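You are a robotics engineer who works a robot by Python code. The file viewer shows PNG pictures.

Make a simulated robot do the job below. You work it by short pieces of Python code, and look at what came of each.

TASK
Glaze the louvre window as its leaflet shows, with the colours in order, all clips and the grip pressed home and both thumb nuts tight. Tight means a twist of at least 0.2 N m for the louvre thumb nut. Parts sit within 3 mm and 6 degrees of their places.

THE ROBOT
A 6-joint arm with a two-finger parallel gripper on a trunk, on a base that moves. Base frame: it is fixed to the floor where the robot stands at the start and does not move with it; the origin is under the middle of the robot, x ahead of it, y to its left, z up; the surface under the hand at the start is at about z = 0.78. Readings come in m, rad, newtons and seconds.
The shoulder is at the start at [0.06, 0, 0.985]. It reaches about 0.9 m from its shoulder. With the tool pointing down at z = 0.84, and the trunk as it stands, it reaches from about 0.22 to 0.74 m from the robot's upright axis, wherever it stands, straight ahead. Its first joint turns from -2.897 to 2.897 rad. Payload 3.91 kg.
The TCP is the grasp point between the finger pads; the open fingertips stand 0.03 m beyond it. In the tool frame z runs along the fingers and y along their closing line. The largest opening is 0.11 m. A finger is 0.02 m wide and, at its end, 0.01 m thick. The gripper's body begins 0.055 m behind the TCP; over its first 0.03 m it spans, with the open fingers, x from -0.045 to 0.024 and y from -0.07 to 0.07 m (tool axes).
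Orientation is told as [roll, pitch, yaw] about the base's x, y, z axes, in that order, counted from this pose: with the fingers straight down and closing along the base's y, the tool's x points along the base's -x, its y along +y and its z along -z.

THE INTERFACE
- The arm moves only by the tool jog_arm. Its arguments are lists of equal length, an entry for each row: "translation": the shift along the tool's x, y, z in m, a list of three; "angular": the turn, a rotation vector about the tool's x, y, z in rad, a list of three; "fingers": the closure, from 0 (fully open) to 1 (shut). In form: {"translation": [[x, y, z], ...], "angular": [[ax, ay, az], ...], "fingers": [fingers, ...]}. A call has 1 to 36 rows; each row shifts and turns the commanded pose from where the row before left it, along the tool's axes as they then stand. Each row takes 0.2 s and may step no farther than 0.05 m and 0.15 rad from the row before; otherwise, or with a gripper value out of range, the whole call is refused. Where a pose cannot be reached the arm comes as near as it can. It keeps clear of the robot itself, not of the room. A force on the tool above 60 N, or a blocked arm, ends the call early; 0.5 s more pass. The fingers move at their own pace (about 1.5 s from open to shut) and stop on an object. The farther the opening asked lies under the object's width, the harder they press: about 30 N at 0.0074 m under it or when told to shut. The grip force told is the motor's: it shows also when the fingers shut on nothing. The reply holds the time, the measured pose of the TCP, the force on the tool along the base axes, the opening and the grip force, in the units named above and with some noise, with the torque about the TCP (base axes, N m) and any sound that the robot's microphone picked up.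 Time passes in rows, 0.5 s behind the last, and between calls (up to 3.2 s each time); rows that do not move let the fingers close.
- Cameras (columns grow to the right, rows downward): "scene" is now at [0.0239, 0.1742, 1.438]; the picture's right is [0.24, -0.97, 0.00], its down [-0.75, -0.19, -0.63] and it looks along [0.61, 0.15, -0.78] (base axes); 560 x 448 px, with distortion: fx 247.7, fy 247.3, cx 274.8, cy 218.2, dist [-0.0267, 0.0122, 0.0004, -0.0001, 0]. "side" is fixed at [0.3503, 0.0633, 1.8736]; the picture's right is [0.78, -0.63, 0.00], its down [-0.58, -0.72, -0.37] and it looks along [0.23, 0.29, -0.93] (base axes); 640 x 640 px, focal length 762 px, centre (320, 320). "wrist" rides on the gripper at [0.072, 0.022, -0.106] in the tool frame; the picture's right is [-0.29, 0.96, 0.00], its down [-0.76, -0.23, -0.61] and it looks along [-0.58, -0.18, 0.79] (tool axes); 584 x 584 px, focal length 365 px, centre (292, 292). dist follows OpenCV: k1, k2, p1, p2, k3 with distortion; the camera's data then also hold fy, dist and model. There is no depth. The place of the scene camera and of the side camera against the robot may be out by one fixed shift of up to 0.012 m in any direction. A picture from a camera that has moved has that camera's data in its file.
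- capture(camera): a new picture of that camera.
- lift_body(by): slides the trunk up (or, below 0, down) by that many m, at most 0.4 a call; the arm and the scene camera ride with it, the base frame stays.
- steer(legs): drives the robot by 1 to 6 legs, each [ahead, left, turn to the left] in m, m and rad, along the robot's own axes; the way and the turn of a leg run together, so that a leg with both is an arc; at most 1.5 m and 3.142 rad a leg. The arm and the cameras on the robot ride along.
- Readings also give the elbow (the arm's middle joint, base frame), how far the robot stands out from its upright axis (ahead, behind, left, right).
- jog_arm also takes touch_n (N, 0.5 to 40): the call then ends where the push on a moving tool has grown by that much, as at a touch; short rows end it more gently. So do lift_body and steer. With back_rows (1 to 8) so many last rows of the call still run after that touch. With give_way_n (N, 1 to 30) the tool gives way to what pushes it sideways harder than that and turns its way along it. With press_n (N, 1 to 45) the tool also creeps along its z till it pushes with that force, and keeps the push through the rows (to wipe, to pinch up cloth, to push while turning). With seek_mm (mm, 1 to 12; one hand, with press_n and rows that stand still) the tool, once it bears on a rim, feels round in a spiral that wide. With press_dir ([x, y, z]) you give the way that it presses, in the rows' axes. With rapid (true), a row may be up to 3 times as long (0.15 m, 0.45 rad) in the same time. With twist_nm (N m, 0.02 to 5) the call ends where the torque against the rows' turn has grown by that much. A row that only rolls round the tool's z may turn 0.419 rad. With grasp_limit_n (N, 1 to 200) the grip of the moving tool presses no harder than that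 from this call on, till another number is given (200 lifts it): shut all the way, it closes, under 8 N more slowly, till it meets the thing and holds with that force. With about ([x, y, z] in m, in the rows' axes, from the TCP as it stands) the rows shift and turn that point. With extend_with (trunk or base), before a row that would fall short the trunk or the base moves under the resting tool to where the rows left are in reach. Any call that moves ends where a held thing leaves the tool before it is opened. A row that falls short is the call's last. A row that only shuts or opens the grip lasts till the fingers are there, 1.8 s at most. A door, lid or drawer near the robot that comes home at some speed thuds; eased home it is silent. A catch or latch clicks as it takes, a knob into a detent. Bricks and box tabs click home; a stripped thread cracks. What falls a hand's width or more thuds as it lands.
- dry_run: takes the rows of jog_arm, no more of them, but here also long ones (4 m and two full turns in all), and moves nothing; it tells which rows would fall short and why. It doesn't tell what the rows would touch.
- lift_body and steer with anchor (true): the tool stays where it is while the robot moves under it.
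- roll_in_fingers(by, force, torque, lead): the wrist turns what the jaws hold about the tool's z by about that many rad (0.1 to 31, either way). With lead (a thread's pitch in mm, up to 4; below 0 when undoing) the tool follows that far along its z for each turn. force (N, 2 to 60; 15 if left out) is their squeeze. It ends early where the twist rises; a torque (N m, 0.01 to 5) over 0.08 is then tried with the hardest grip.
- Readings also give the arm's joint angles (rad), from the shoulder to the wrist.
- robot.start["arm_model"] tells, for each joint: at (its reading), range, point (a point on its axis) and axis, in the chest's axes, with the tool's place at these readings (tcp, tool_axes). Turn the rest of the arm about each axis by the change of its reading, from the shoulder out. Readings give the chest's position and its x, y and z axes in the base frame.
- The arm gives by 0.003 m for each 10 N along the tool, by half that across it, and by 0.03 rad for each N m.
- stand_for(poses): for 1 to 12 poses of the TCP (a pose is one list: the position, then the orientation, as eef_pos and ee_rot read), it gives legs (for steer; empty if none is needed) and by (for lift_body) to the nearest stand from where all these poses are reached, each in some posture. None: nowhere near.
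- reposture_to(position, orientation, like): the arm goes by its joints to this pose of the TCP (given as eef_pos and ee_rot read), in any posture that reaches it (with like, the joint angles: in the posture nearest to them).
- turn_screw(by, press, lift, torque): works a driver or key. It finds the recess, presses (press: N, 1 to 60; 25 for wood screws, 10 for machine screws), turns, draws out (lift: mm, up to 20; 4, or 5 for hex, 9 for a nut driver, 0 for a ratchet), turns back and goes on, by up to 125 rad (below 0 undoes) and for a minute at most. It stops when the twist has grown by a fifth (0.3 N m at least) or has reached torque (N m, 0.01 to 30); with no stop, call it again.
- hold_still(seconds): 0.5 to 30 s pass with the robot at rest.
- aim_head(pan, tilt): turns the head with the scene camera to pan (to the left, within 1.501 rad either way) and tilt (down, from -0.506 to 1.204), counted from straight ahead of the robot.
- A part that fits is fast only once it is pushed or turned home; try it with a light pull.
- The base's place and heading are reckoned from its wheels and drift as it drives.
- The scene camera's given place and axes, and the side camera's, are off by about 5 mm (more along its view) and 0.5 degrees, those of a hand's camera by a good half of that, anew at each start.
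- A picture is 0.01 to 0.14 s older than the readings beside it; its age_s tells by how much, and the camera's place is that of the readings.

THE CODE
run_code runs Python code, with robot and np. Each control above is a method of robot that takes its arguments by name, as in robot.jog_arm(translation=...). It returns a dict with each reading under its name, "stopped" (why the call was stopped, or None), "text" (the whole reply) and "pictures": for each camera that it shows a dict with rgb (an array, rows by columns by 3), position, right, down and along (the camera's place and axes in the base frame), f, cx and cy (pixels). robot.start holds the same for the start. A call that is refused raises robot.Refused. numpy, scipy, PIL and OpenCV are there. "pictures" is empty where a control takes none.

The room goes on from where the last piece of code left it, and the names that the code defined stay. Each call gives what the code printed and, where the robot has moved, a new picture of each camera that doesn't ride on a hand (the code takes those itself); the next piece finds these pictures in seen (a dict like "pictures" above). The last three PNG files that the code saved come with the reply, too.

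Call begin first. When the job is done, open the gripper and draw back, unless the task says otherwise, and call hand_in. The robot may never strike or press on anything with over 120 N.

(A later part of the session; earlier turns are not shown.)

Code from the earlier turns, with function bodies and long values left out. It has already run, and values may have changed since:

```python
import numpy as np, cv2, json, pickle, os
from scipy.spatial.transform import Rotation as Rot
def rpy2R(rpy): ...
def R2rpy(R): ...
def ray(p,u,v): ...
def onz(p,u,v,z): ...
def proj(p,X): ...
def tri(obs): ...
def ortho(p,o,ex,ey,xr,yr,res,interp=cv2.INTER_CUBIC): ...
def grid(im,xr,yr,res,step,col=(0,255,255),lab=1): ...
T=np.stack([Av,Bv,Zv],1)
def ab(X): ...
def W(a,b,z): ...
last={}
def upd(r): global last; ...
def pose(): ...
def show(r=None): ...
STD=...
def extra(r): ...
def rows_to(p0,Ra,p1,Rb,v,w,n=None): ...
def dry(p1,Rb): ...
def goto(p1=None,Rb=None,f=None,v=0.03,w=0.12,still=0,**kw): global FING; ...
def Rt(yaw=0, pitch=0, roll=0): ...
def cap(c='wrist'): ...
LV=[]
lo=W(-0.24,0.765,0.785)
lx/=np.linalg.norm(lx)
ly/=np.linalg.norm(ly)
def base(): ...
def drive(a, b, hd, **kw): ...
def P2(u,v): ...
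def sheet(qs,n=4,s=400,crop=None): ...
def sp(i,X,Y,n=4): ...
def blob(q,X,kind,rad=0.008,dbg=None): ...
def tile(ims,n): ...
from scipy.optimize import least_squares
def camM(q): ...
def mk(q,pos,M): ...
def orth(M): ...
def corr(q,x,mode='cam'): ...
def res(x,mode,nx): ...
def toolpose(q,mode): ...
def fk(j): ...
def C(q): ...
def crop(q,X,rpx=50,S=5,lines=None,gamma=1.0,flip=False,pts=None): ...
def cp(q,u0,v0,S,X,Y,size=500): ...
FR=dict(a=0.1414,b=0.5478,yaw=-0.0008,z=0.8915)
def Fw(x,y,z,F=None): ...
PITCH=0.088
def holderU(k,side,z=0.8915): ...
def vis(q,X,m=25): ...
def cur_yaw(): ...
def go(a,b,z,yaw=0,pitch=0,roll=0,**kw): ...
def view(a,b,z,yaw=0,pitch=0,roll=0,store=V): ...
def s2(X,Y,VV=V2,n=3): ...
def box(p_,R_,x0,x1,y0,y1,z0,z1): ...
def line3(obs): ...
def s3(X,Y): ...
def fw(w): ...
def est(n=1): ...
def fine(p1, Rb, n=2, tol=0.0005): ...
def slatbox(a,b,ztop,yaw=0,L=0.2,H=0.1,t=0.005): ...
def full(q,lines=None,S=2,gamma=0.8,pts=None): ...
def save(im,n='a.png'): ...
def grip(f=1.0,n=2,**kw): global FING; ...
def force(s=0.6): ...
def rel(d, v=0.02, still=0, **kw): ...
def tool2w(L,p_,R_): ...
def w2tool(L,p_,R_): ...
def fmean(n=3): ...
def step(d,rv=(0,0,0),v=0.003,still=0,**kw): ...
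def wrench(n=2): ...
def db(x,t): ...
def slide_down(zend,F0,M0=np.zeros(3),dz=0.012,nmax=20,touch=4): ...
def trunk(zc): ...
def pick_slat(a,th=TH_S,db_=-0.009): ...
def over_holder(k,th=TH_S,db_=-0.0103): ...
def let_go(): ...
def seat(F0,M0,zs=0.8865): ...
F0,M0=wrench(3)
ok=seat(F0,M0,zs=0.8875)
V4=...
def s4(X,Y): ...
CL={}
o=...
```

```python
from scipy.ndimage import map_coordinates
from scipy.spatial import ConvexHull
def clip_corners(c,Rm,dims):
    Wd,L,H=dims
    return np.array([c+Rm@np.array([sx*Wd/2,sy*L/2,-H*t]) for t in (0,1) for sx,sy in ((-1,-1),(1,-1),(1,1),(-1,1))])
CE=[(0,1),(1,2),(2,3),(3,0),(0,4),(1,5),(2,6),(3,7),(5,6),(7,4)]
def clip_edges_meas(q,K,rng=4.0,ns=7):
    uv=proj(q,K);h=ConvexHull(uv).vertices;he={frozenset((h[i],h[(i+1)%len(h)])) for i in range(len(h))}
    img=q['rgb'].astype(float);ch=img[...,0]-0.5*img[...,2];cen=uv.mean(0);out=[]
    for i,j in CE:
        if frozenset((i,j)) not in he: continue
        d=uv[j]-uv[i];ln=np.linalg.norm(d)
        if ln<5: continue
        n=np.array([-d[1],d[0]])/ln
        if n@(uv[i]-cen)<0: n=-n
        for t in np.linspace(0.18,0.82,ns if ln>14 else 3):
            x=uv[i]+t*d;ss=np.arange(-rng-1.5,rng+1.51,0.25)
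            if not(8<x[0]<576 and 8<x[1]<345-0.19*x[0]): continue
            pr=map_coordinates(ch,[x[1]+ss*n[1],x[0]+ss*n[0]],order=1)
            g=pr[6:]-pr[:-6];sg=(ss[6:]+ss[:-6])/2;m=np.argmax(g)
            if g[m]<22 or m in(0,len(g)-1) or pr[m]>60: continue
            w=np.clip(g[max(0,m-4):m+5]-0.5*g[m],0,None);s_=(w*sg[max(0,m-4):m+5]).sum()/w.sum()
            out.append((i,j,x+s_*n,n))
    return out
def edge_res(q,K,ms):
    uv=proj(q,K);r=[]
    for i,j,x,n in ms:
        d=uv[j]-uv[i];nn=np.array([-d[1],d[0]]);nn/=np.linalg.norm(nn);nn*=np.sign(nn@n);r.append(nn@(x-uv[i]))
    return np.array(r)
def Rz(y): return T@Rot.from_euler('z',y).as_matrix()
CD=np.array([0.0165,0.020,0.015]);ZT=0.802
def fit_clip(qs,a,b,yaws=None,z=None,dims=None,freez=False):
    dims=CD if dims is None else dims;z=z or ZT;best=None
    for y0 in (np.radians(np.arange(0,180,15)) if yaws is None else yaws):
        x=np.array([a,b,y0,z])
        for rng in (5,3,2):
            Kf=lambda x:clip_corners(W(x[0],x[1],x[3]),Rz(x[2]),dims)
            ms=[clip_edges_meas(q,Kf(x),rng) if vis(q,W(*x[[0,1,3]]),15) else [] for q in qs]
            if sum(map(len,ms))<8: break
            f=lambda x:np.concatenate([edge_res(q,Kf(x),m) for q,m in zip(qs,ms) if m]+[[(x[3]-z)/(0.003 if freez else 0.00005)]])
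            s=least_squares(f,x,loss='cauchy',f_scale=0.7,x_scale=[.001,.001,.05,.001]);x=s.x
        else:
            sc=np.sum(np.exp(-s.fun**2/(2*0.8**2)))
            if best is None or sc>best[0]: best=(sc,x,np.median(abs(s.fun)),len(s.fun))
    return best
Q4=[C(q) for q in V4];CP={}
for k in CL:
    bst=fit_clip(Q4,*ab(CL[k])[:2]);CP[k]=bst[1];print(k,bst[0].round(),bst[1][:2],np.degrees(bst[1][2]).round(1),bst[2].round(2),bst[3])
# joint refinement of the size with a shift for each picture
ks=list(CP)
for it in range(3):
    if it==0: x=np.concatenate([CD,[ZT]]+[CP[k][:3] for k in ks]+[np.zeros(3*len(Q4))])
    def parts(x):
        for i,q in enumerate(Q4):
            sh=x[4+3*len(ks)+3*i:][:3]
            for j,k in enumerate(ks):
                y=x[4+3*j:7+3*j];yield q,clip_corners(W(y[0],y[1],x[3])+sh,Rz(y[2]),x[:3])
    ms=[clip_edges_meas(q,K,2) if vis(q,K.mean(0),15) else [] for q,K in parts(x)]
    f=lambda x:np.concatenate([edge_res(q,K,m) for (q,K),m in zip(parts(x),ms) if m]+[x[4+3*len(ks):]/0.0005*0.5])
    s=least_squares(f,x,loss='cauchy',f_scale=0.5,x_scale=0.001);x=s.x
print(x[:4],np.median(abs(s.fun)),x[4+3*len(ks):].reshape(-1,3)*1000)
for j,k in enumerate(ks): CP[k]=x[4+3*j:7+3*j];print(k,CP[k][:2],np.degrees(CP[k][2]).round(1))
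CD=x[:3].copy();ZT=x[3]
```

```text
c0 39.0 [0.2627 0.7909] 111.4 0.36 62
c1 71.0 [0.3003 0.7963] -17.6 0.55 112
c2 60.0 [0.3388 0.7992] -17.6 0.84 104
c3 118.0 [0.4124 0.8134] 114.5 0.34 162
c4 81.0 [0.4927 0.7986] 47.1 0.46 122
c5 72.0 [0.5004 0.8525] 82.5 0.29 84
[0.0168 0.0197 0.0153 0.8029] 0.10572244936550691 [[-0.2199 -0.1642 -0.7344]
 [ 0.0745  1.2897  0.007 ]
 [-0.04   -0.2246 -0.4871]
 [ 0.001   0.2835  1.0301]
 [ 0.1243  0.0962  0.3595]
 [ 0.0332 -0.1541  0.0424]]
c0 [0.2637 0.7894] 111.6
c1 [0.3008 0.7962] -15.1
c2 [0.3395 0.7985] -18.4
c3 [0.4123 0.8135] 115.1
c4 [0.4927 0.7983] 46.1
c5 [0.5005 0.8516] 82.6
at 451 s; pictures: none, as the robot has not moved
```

```python
def clip_lines(K): return [[K[i],K[j]] for i,j in CE]
def tipgo(tip,Rb,**kw): return goto(tip-0.03*Rb[:,2],Rb,**kw)
def tipfine(tip,Rb,n=3): return fine(tip-0.03*Rb[:,2],Rb,n)
DEPTH=0.010
goto(W(0.40,0.76,0.93),Rt(20,15));trunk(1.02)
a,b,y=CP['c1'];Rc=Rt(np.degrees(y),10)
tip=W(a,b,ZT-DEPTH)
print(dry(tip+[0,0,0.06]-0.03*Rc[:,2],Rc))
tipgo(tip+[0,0,0.06],Rc,f=fw(0.045),still=3);(p_,R_),q=tipfine(tip+[0,0,0.06],Rc)
bst=fit_clip([C(q)],a,b,[y]);print(bst)
o=[crop(C(q),tip,70,4,clip_lines(clip_corners(W(*bst[1][[0,1,3]]),Rz(bst[1][2]),CD)),0.6,True)]
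grip(fw(0.023),3)
tipgo(tip+[0,0,0.016],Rc,v=0.01);(p_,R_),q=tipfine(tip+[0,0,0.016],Rc)
o+=[crop(C(q),tip,70,4,clip_lines(clip_corners(W(a,b,ZT),Rz(y),CD)),0.6,True)]
r=tipgo(tip,Rc,v=0.003,touch_n=3);show();(p_,R_),q=tipfine(tip,Rc);print(ab(p_+0.03*R_[:,2]),wrench(1))
o+=[crop(C(q),tip,70,4,clip_lines(clip_corners(W(a,b,ZT),Rz(y),CD)),0.6,True)]
save(tile(o,3))
```

```text
every row is in reach
(np.float64(28.788877878313276), array([ 0.3001,  0.7949, -0.2645,  0.8029]), np.float64(0.03749074104887499), 29)
t464 abz [0.2992 0.7904 0.8223] rpy [  0.1 -10.   74.9] F [ 0.1  0.4 -0.3] M [-0.01 -0.   -0.02] w 0.0234 0.0 stop None joints allow a turn about the tool's z of: [2.618, -3.142]
[0.3007 0.796  0.7922] (array([-0.1601,  0.4129,  0.04  ]), array([-0.0069, -0.0073,  0.    ]))
at 466 s; pictures: scene, side, a.png
```

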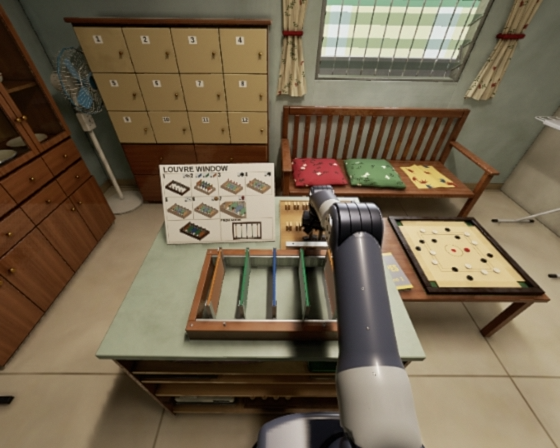

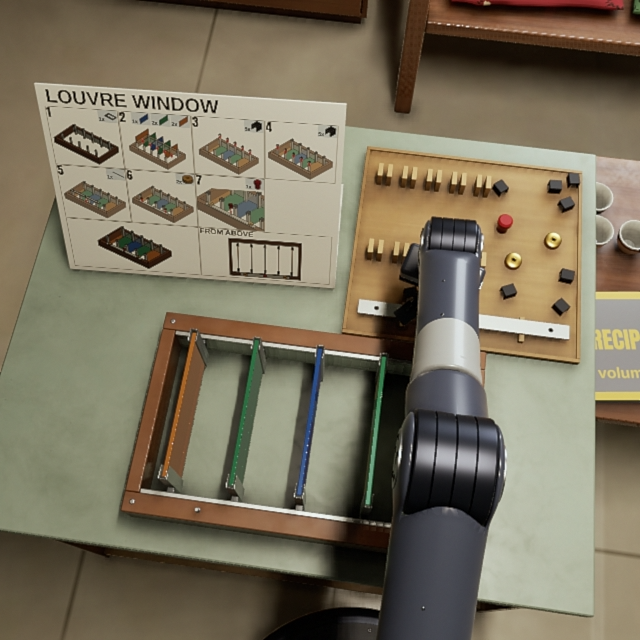

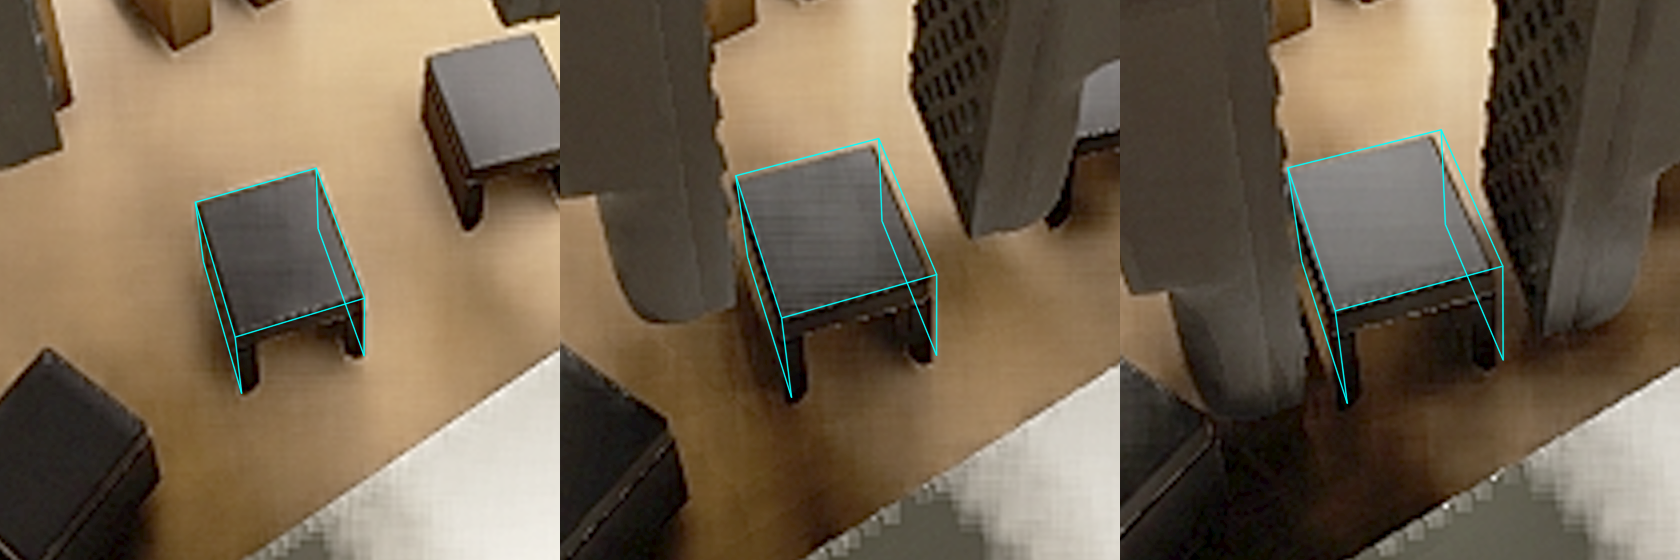

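```python
bst=fit_clip([C(q)],a,b,[y]);print(bst)
step([bst[1][0]-ab(p_+0.03*R_[:,2])[0],bst[1][1]-ab(p_+0.03*R_[:,2])[1],0],still=1)
grip(1.0,3);print(last['grip_width'],last['grip_force'],wrench(1))
rel([0,0,0.03],v=0.01);rel([0,-0.03,0.09])
Rh=Rt(np.degrees(FR['yaw']),10)
CY=0.095
tip=Fw(0,CY,0.8945-DEPTH)
tipgo(tip+[0,0,0.05],Rh,still=1);(p_,R_),q1=tipfine(tip+[0,0,0.05],Rh)
Kin=clip_corners(np.zeros(3),Rz(0),CD)+[0,0,DEPTH];Kin=np.array([Rt(0,10).T@k for k in Kin])+[0,0,0.03]
H=[holderU(j,1) for j in range(5)]
o=[crop(C(q1),tip+[0,0,0.02],90,4,clip_lines(p_+Kin@R_.T)+H,0.6,True)]
tipgo(tip+[0,0,0.017],Rh,v=0.01,still=1);(p_,R_),q=tipfine(tip+[0,0,0.017],Rh)
o+=[crop(C(q),tip+[0,0,0.01],90,4,clip_lines(p_+Kin@R_.T)+H,0.6,True)]
save(tile(o,2));save(full(C(q)),'b.png')
```

```text
(np.float64(8.648352690458994), array([ 0.3004,  0.7961, -0.3013,  0.8029]), np.float64(1.113581710924998), 17)
0.016 30.4 (array([-0.2608,  0.2191, -0.08  ]), array([-0.0004,  0.0141,  0.02  ]))
at 478 s; pictures: scene, side, a.png, b.png
```

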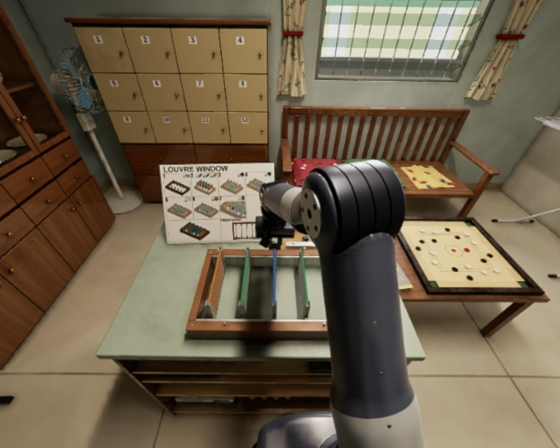

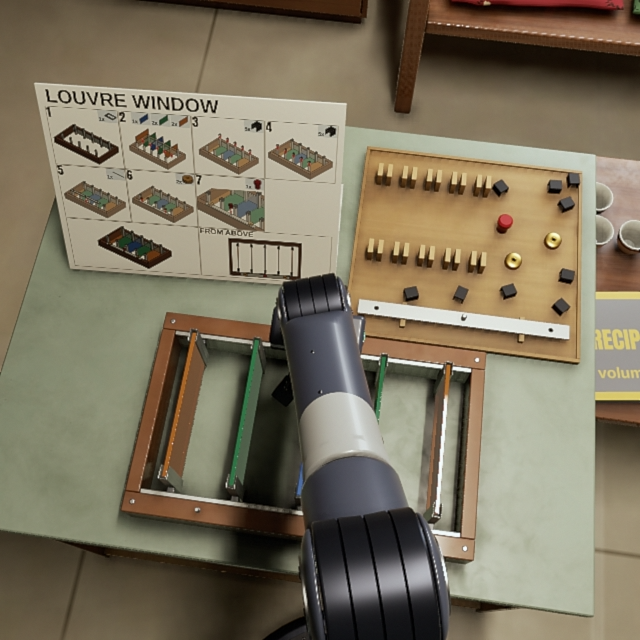

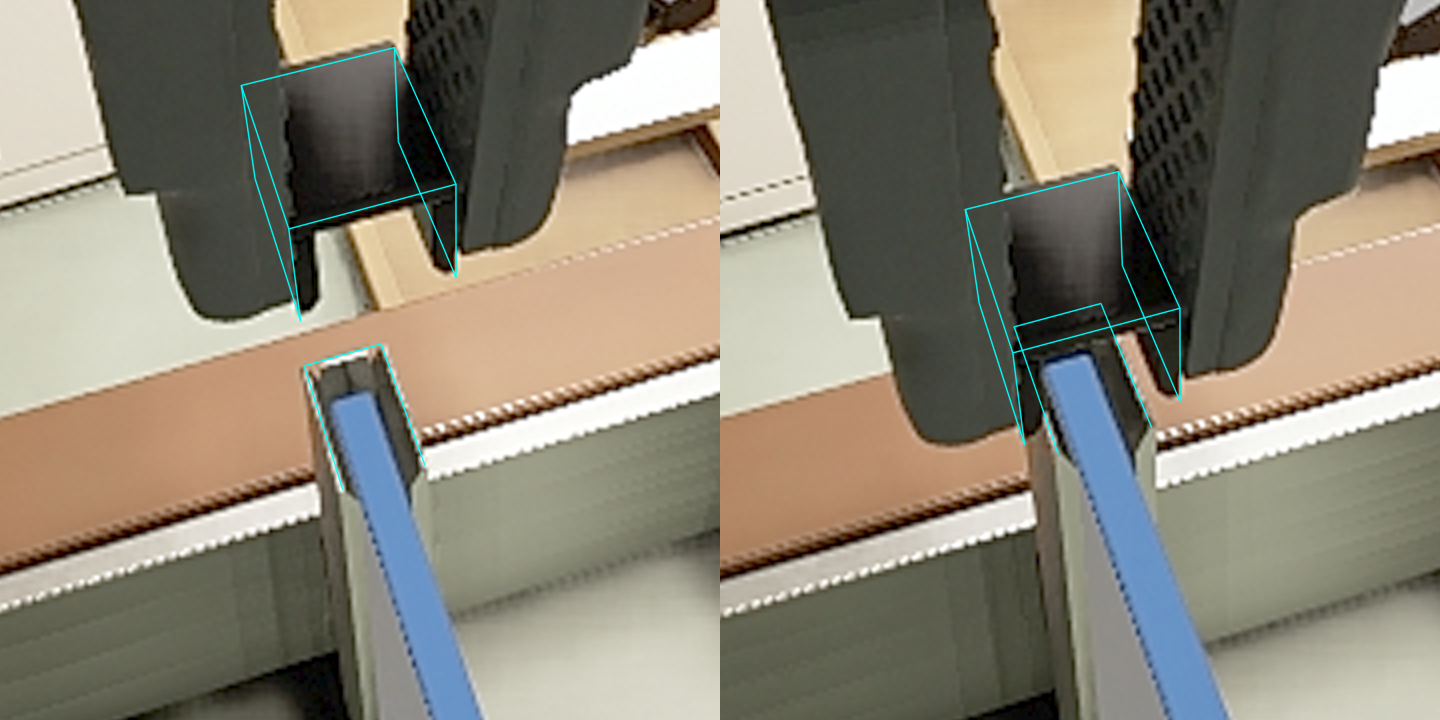

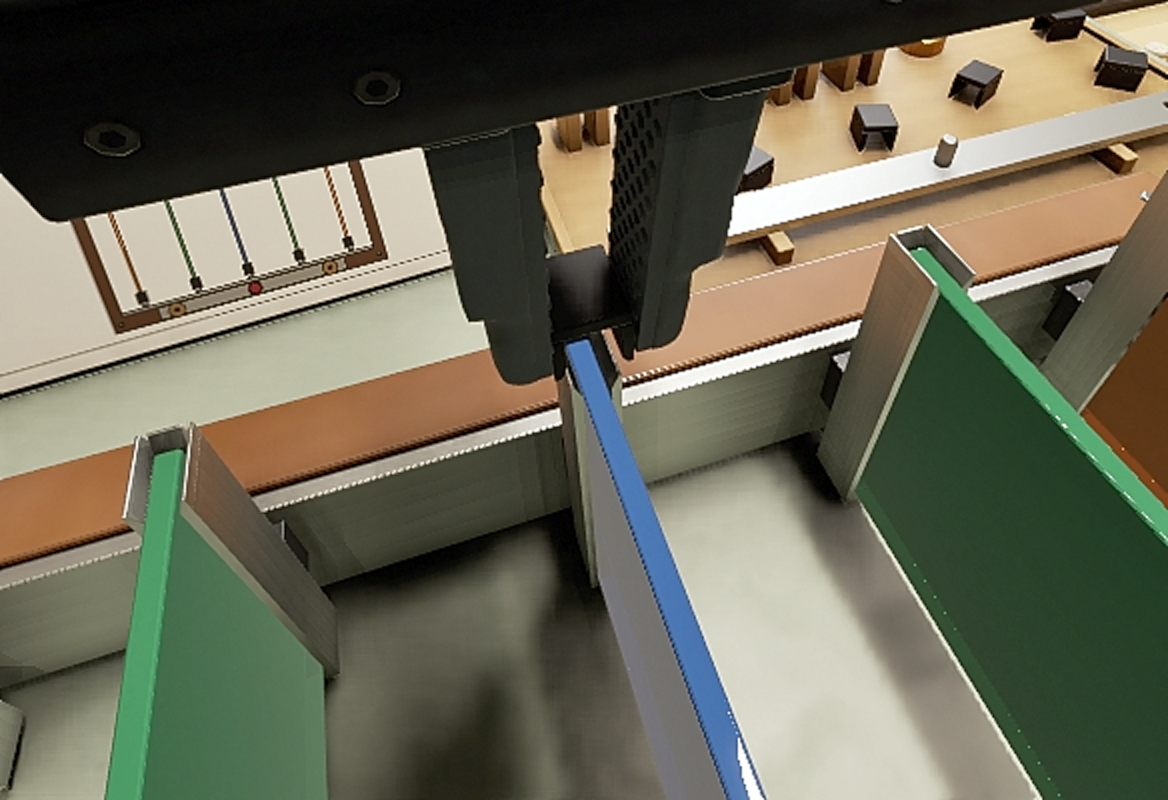

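```python
im=ortho(LV[2],lo,lx,ly,(0.215,0.345),(0.0,0.085),0.0001,cv2.INTER_LANCZOS4)
save(im,'b.png')
def tipz():
    p_,R_=pose();return ab(p_+0.03*R_[:,2])
for i in range(8):
    step([0,0,-0.0015]);F,M=wrench(1);print(tipz(),F.round(1),M.round(2),extra(last)[-60:] if 'sound' in last['text'] else '')
    if F[2]>3: break
(p_,R_),q=est()
save(crop(C(q),tip+[0,0,0.005],70,5,None,0.6,True))
```

```text
[0.1416 0.6432 0.9008] [0.1 0.1 0.2] [-0.01 -0.04  0.  ] 
[0.141  0.6447 0.897 ] [ 0.   0.1 -0.3] [-0.01 -0.01 -0.02] 
[0.1403 0.6429 0.8969] [ 0.   0.3 -0.2] [ 0.01 -0.01 -0.01] 
[0.1423 0.6434 0.8942] [-0.3  0.2  0.3] [0.01 0.02 0.01] 
[0.1402 0.6427 0.8933] [ 0.1  0.1 -0.4] [ 0.02  0.01 -0.02] 
[0.1413 0.6421 0.8924] [-0.1  0.2  0.2] [-0.01 -0.02  0.  ] 
[0.1425 0.6438 0.89  ] [ 0.2  0.2 -0.1] [-0.01 -0.03  0.  ] 
[0.1416 0.6436 0.8897] [-0.1  0.1  0. ] [-0.04  0.02 -0.03]
at 488 s; pictures: scene, side, b.png, a.png
```

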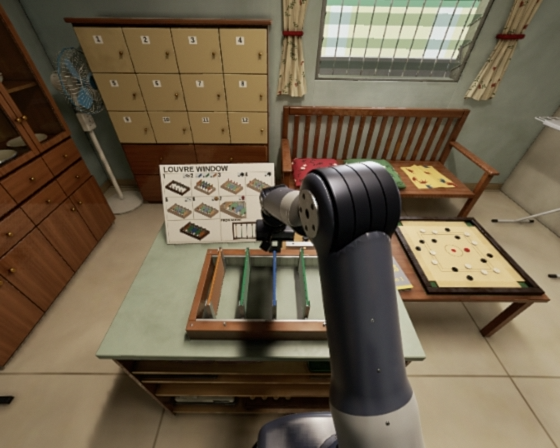

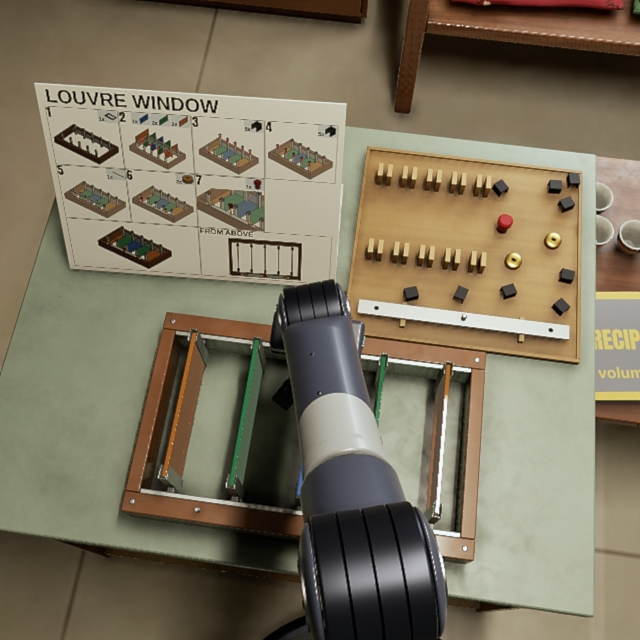

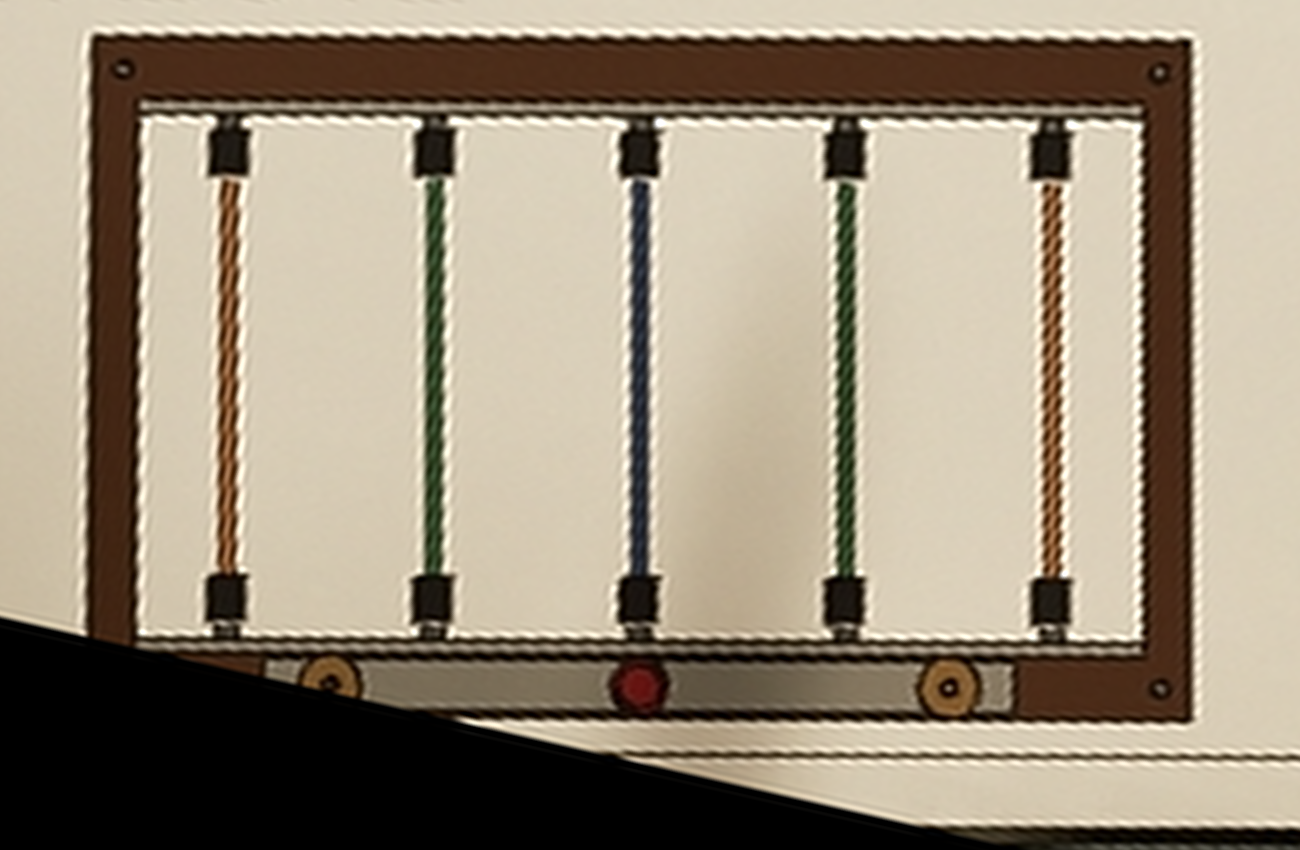

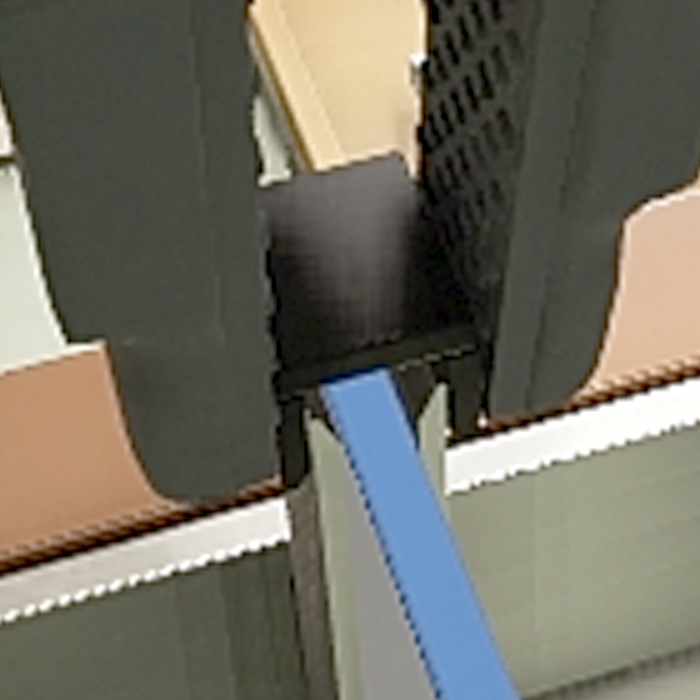

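```python
_jog=robot.jog_arm
def snd(r):
    return ' | '.join(l for l in r['text'].split('\n') if l.split(':')[0] not in STD and not l.startswith('joints allow') and not l.startswith('mean force'))
for i in range(12):
    r=step([0,0,-0.001]);s_=snd(r);F,M=wrench(1);print(tipz(),F.round(1),M.round(2),s_,snd(last))
    if F[2]>16: break
(p_,R_),q=est()
save(crop(C(q),tip+[0,0,0.005],70,5,None,0.6,True))
```

```text
[0.1409 0.6432 0.8891] [1.3 0.2 0.3] [-0.01 -0.01 -0.01]  
[0.1407 0.6435 0.8871] [ 0.2  0.3 -0.1] [ 0.01 -0.01 -0.01]  
[0.1403 0.6434 0.8872] [ 0.9  0.1 -0.4] [ 0.01 -0.04  0.02]  
[0.1409 0.6432 0.885 ] [-0.   0.2  0.3] [ 0.01 -0.04  0.02]  
[0.1411 0.6431 0.8849] [-0.4  0.5  2.2] [0.04 0.03 0.01]  
[0.1412 0.643  0.8849] [-0.1  0.4  2. ] [-0.01 -0.    0.02]  
[0.1416 0.6421 0.8863] [1.1 0.  5.1] [-0.06 -0.03  0.04] heard: snap 
[0.1415 0.6422 0.8863] [ 1.7 -1.8  8.9] [-0.03 -0.09 -0.01]  
[0.1415 0.6422 0.8863] [ 2.   0.2 11. ] [-0.04 -0.06 -0.03]  
[0.1415 0.6422 0.8863] [ 2.2  0.1 10.2] [-0.03 -0.03  0.01]  
[0.1415 0.6421 0.8863] [ 2.1 -2.3 14.3] [-0.09 -0.04 -0.01]  
[0.1415 0.6422 0.8863] [ 2.2 -3.  16.9] [-0.1  -0.09 -0.03]
at 501 s; pictures: scene, side, a.png
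```

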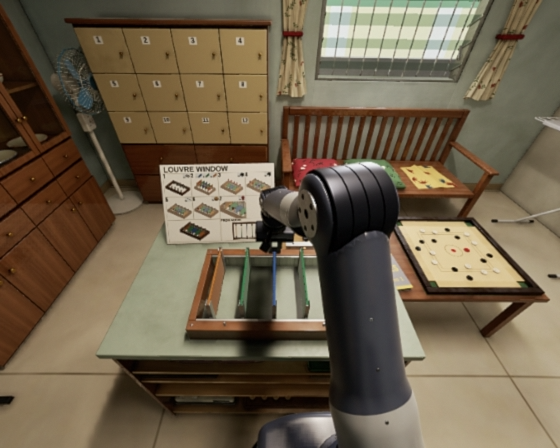

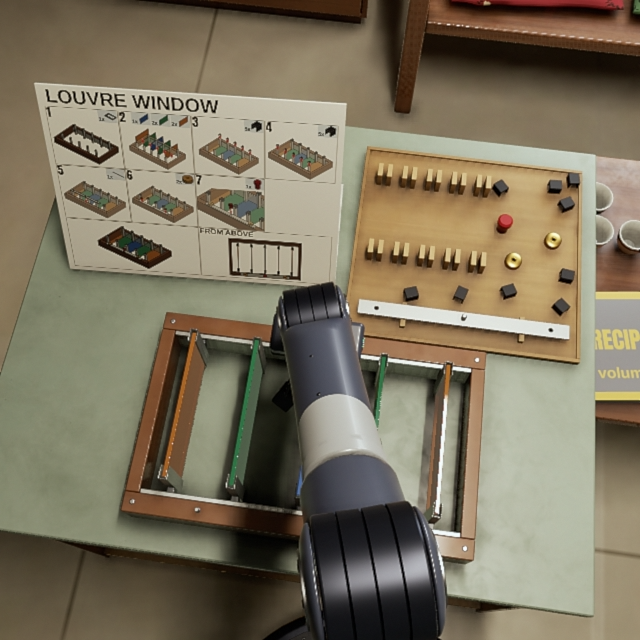

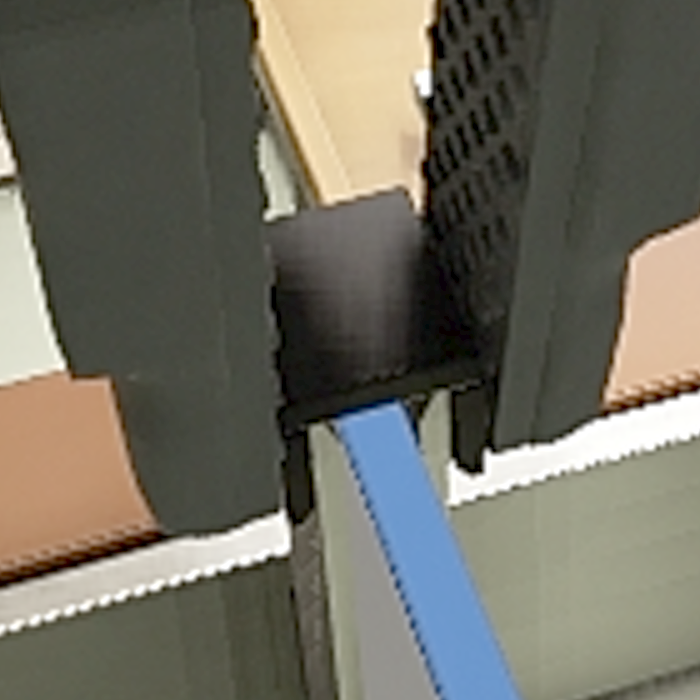

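```python
def unload(target=0.0,n=6):
    for i in range(n):
        F,M=wrench(1)
        if abs(F[2]-target)<0.9: break
        step([np.clip(F[0]*0.0001,-5e-4,5e-4),np.clip(F[1]*0.0001,-5e-4,5e-4),np.clip((F[2]-target)*0.00027,-0.005,0.005)])
    return F
print(unload(-2.5),tipz())
print(unload(0),tipz())
grip(fw(0.03),3);rel([0,0,0.05],v=0.01)
(p_,R_),q=est()
save(crop(C(q),tip+[0,0,0.005],70,5,clip_lines(clip_corners(Fw(0,CY,0.8950),Rz(FR['yaw']),CD)),0.6,True))
# the bar's edge, for the clip beside it
qq=C(V4[0]);print([ab(onz(qq,(1167-x)/2,(799-y)/2,z)).round(4) for z in (0.803,) for x,y in [(141,642),(129,748),(259,651),(1167,322),(1167,399),(420,538),(444,532)]])
```

```text
[-1.7427  0.8497 -3.02  ] [0.1416 0.6422 0.8863]
[ 1.5842  0.7729 -0.19  ] [0.1415 0.6423 0.8863]
[array([0.1856, 0.7659, 0.803 ]), array([0.186, 0.744, 0.803]), array([0.2131, 0.7552, 0.803 ]), array([0.4862, 0.765 , 0.803 ]), array([0.4636, 0.7435, 0.803 ]), array([0.2532, 0.7701, 0.803 ]), array([0.2594, 0.7697, 0.803 ])]
at 512 s; pictures: scene, side, a.png
```

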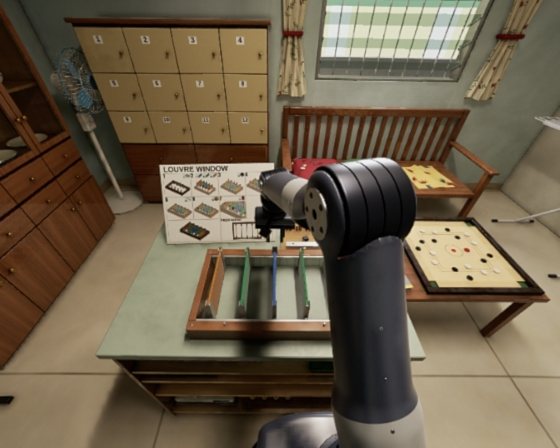

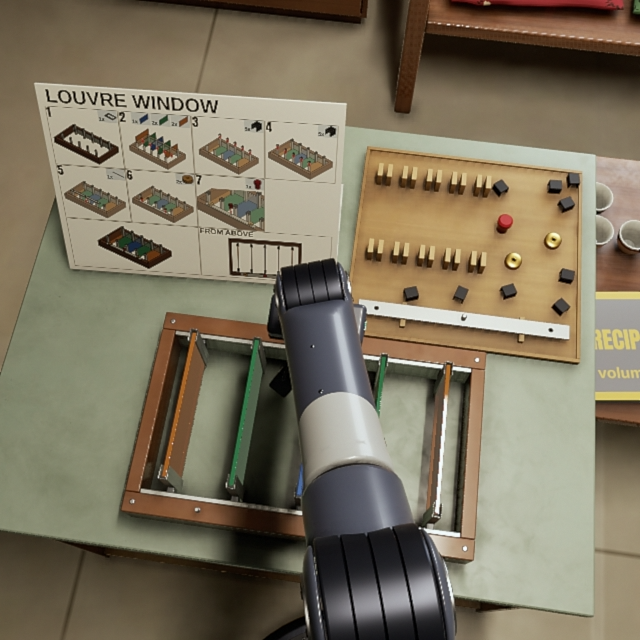

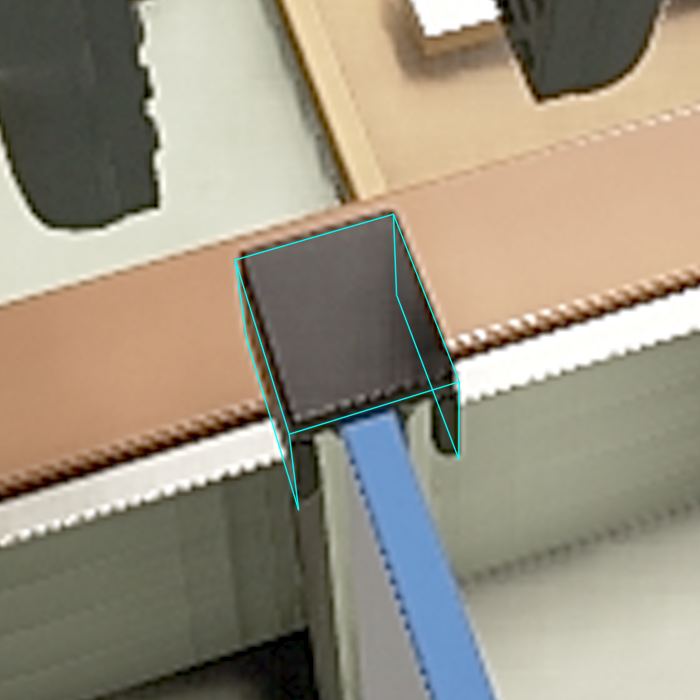

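```python
def tipof(p_,R_): return p_+0.03*R_[:,2]
def inhand(q,p_,R_,pitch,depth):
    # offset of the held clip along its tunnel (toward the tool's -x, level), from its far top edge
    Rl=R_@Rot.from_euler('y',np.radians(pitch)).as_matrix()   # level frame: x toward camera, z down
    top=tipof(p_,R_)-Rl[:,2]*depth;Q=C(q);out=[]
    img=q['rgb'].astype(float)[...,0]
    for yy in (-0.004,-0.002,0,0.002):
        ss=np.arange(0.002,0.020,0.0001);Pn=top+Rl[:,1]*yy-ss[:,None]*Rl[:,0]
        uv=proj(Q,Pn);pr=map_coordinates(img,[uv[:,1],uv[:,0]],order=1);g=pr[8:]-pr[:-8];m=np.argmax(g)
        out.append((ss[m+4]-CD[1]/2,g[m]))
    out=np.array(out);return float(np.median(out[:,0])),float(np.ptp(out[:,0])),float(out[:,1].min())
HOLD={}
def pick_clip(a,b,y,pitch=0,op=0.024,off=0.0,depth=DEPTH,hz=0.06,refit=True,ims=None):
    Rc=Rt(np.degrees(y),pitch);fwd=-Rt(np.degrees(y),0)[:,0]
    tip=W(a,b,ZT-depth)
    p1=ab(tip+[0,0,0.12]-0.03*Rc[:,2]);go(*p1,np.degrees(y),pitch,f=fw(0.05))
    r=tipgo(tip+[0,0,hz],Rc,still=2);assert 'short' not in r['text'],r['text']
    qs=[]
    for d in ([0,0,0],[0,0,-0.008],[0,0,-0.008]):
        if any(d): step(d,v=0.01,still=1)
        qs.append(C(cap()))
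    if refit:
        bst=fit_clip(qs,a,b,[y]);x=bst[1];print('refit',((x[:2]-[a,b])*1000).round(1),np.degrees(x[2]-y).round(1),bst[0].round(),bst[3],bst[2].round(2))
        assert bst[0]>30 and np.hypot(x[0]-a,x[1]-b)<0.005
        a,b,y=x[:3];Rc=Rt(np.degrees(y),pitch);fwd=-Rt(np.degrees(y),0)[:,0]
    tip=W(a,b,ZT-depth)-fwd*off
    grip(fw(op),3)
    tipgo(tip+[0,0,0.016],Rc,v=0.01,still=1);tipfine(tip+[0,0,0.016],Rc,2)
    r=tipgo(tip,Rc,v=0.003,touch_n=3)
    (p_,R_),q=est() if r['stopped'] else tipfine(tip,Rc,2)
    if ims is not None: ims.append(crop(C(q),tip,60,4,clip_lines(clip_corners(W(a,b,ZT),Rz(y),CD)),0.6,True))
    assert not r['stopped'],r['text']
    dep=ZT-tipof(p_,R_)[2];dep=0.5*(dep+depth)
    grip(1.0,3);F,M=wrench(1);print('held',last['grip_width'],F.round(1),'depth',round(dep,4))
    assert 0.0150<last['grip_width']<0.0172
    rel([0,0,0.03],v=0.01,still=1);(p_,R_),q=est();ih=inhand(q,p_,R_,pitch,dep);print('in hand',np.round(ih,4))
    o_=ih[0] if ih[1]<0.0007 and ih[2]>25 and abs(ih[0]-off)<0.003 else off
    HOLD.update(pitch=pitch,depth=dep,off=o_)
    rel([0,0,0.09])
def held_lines(p_,R_):
    Rl=R_@Rot.from_euler('y',np.radians(HOLD['pitch'])).as_matrix()
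    top=tipof(p_,R_)-Rl[:,2]*HOLD['depth']-Rl[:,0]*HOLD['off']
    return clip_lines(clip_corners(top,np.stack([Rl[:,1],Rl[:,0],-Rl[:,2]],1),CD))
def hover_clip(k,side,yaw=0,ims=None):
    yw=yaw+np.degrees(FR['yaw']);Rh=Rt(yw,HOLD['pitch']);fwd=-Rt(yw,0)[:,0]
    tip=Fw((k-2)*PITCH,side*CY,0.8950-HOLD['depth'])-fwd*HOLD['off']
    go(*ab(tip+[0,0,0.05]-0.03*Rh[:,2]),yw,HOLD['pitch'])
    r=tipgo(tip+[0,0,0.018],Rh,v=0.01,still=1);assert 'short' not in r['text'],r['text']
    (p_,R_),q=tipfine(tip+[0,0,0.018],Rh,3)
    if ims is not None: ims.append(crop(C(q),tip+[0,0,0.01],60,4,held_lines(p_,R_)+[holderU(k,side)],0.6,True))
    HOLD.update(tip=tip,Rh=Rh,k=k,side=side)
def press_clip(ims=None):
    tip=HOLD['tip'];snapped=False;log=[]
    for i in range(30):
        z=tipof(*pose())[2]-tip[2]
        r=step([0,0,-0.002 if z>0.004 else -0.001]);s_=snd(r);F,M=wrench(1);s_+=snd(last);z=tipof(*pose())[2]-tip[2]
        log.append('%.1f:%.1f/%.1f%s'%(z*1000,F[0],F[2],' '+s_ if s_ else ''))
        if 'snap' in s_: snapped=True
        if snapped and F[2]>8: break
        if F[2]>3 and z>0.004: print(log);print('on the rim',F,M);return False
        if F[2]>15: break
        if abs(F[0])>0.8 and F[2]<2: step([np.clip(F[0]*0.0002,-5e-4,5e-4),0,0])
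    print(log[-7:])
    if not snapped: print('no snap');return False
    F=unload(-2.5);print('pull',F.round(1),'dz',round(tipof(*pose())[2]-tip[2],4));unload(0)
    grip(fw(0.03),3);rel([0,0,0.05],v=0.0125);(p_,R_),q=est()
    if ims is not None: ims.append(crop(C(q),tip+[0,0,0.005],60,4,clip_lines(clip_corners(Fw((HOLD['k']-2)*PITCH,HOLD['side']*CY,0.8950),Rz(FR['yaw']),CD)),0.6,True))
    return True
ims=[]
try:
    pick_clip(*CP['c2'],pitch=10,ims=ims)
    hover_clip(1,1,ims=ims)
    print(press_clip(ims))
finally:
    if ims: save(tile(ims,3))
```

```text
refit [-0.6 -0.3] -0.1 73.0 88 0.47
held 0.0 [-0.2 -0.1  0.1] depth 0.0099
Traceback (most recent call last):
  File "code45", line 72, in <module>
    pick_clip(*CP['c2'],pitch=10,ims=ims)
    ~~~~~~~~~^^^^^^^^^^^^^^^^^^^^^^^^^^^^
  File "code45", line 36, in pick_clip
    assert 0.0150<last['grip_width']<0.0172
           ^^^^^^^^^^^^^^^^^^^^^^^^^^^^^^^^
AssertionError
at 525 s; pictures: scene, side, a.png
```

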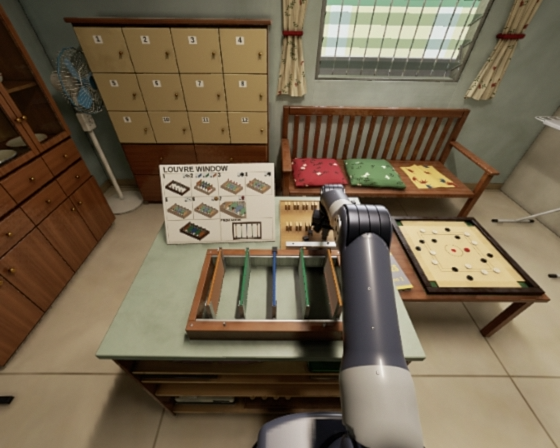

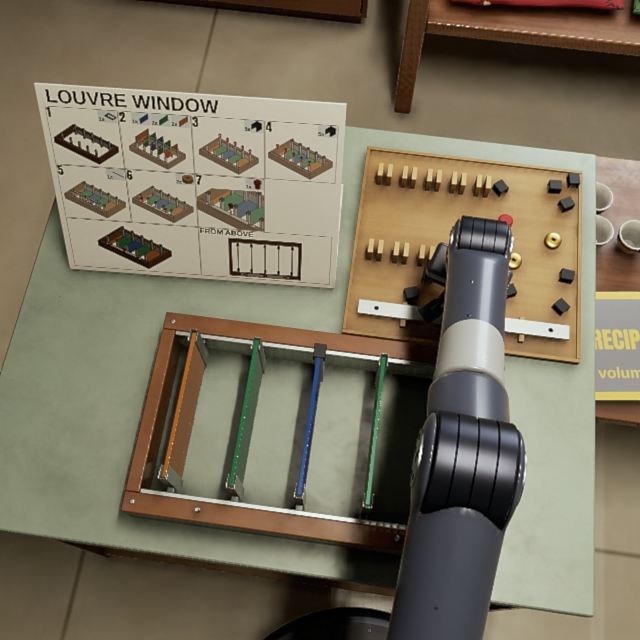

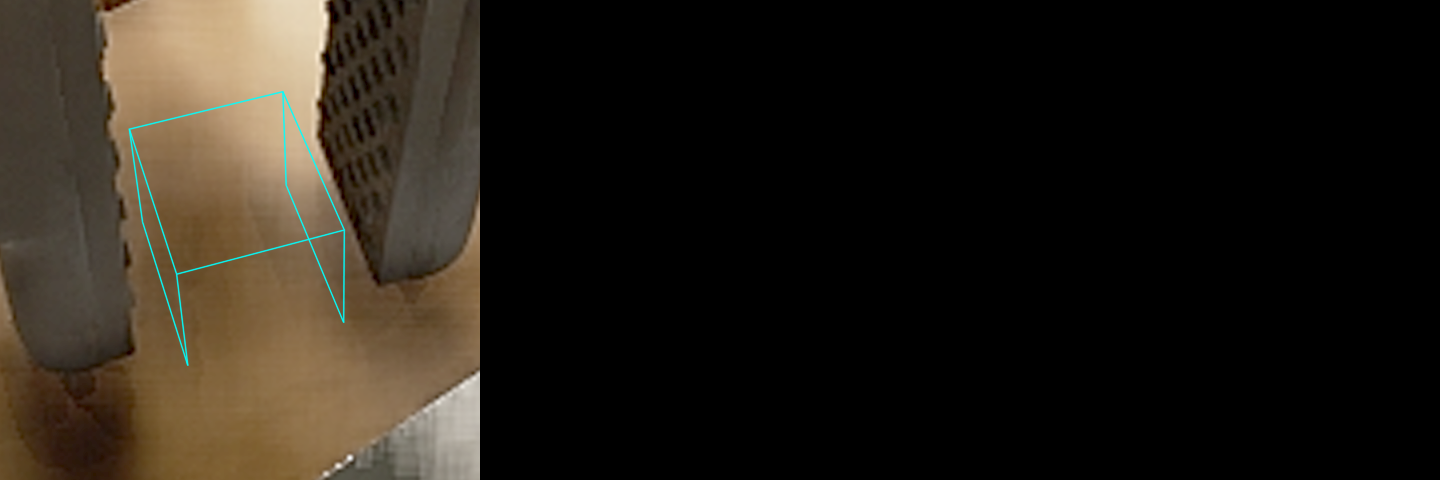

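```python
print(last['text'])
q0=cap()
rel([0,0,0.09],v=0.01);grip(0,3);q1=cap()
goto(W(0.40,0.55,1.0),Rt(0,10));qs=cap('side')
save(np.hstack([full(C(q0),S=1),full(C(q1),S=1)]))
save(cv2.resize(qs['rgb'][130:380,330:620],None,fx=4,fy=4,interpolation=cv2.INTER_CUBIC),'b.png')
```

```text
time: 525.4
eef_pos: [0.8092, 0.3003, 0.8228]
ee_rot: [-0.001, -0.168, 0.44]
ft_force: [-0.9, 0.1, 0.3]
mean force: [-0.23, 0.07, 0.13]
torque: [0.02, 0.01, -0.03]
grip_width: 0.0
grip_force: 22.1
joint angles: [0.063, 1.262, 0.0, 0.627, -0.047, 1.087, 0.272]
elbow: [0.5404, 0.0862, 1.1588]
joints allow a turn about the tool's z of: [2.618, -3.142]
trunk travel left (down, up): [-0.461, 0.129]
robot x, y, heading: [0.2342, -0.1698, 0.761]
stands out: [0.778, 0.296, 0.296, 0.296]
chest position: [0.2361, -0.1694, 1.0208]
chest axes: [[0.7268, 0.6868, -0.0014], [-0.6868, 0.7268, -0.0003], [0.0008, 0.0012, 1.0]]
head pan, tilt: [-0.002, 0.702]
at 532 s; pictures: scene, side, a.png, b.png
```

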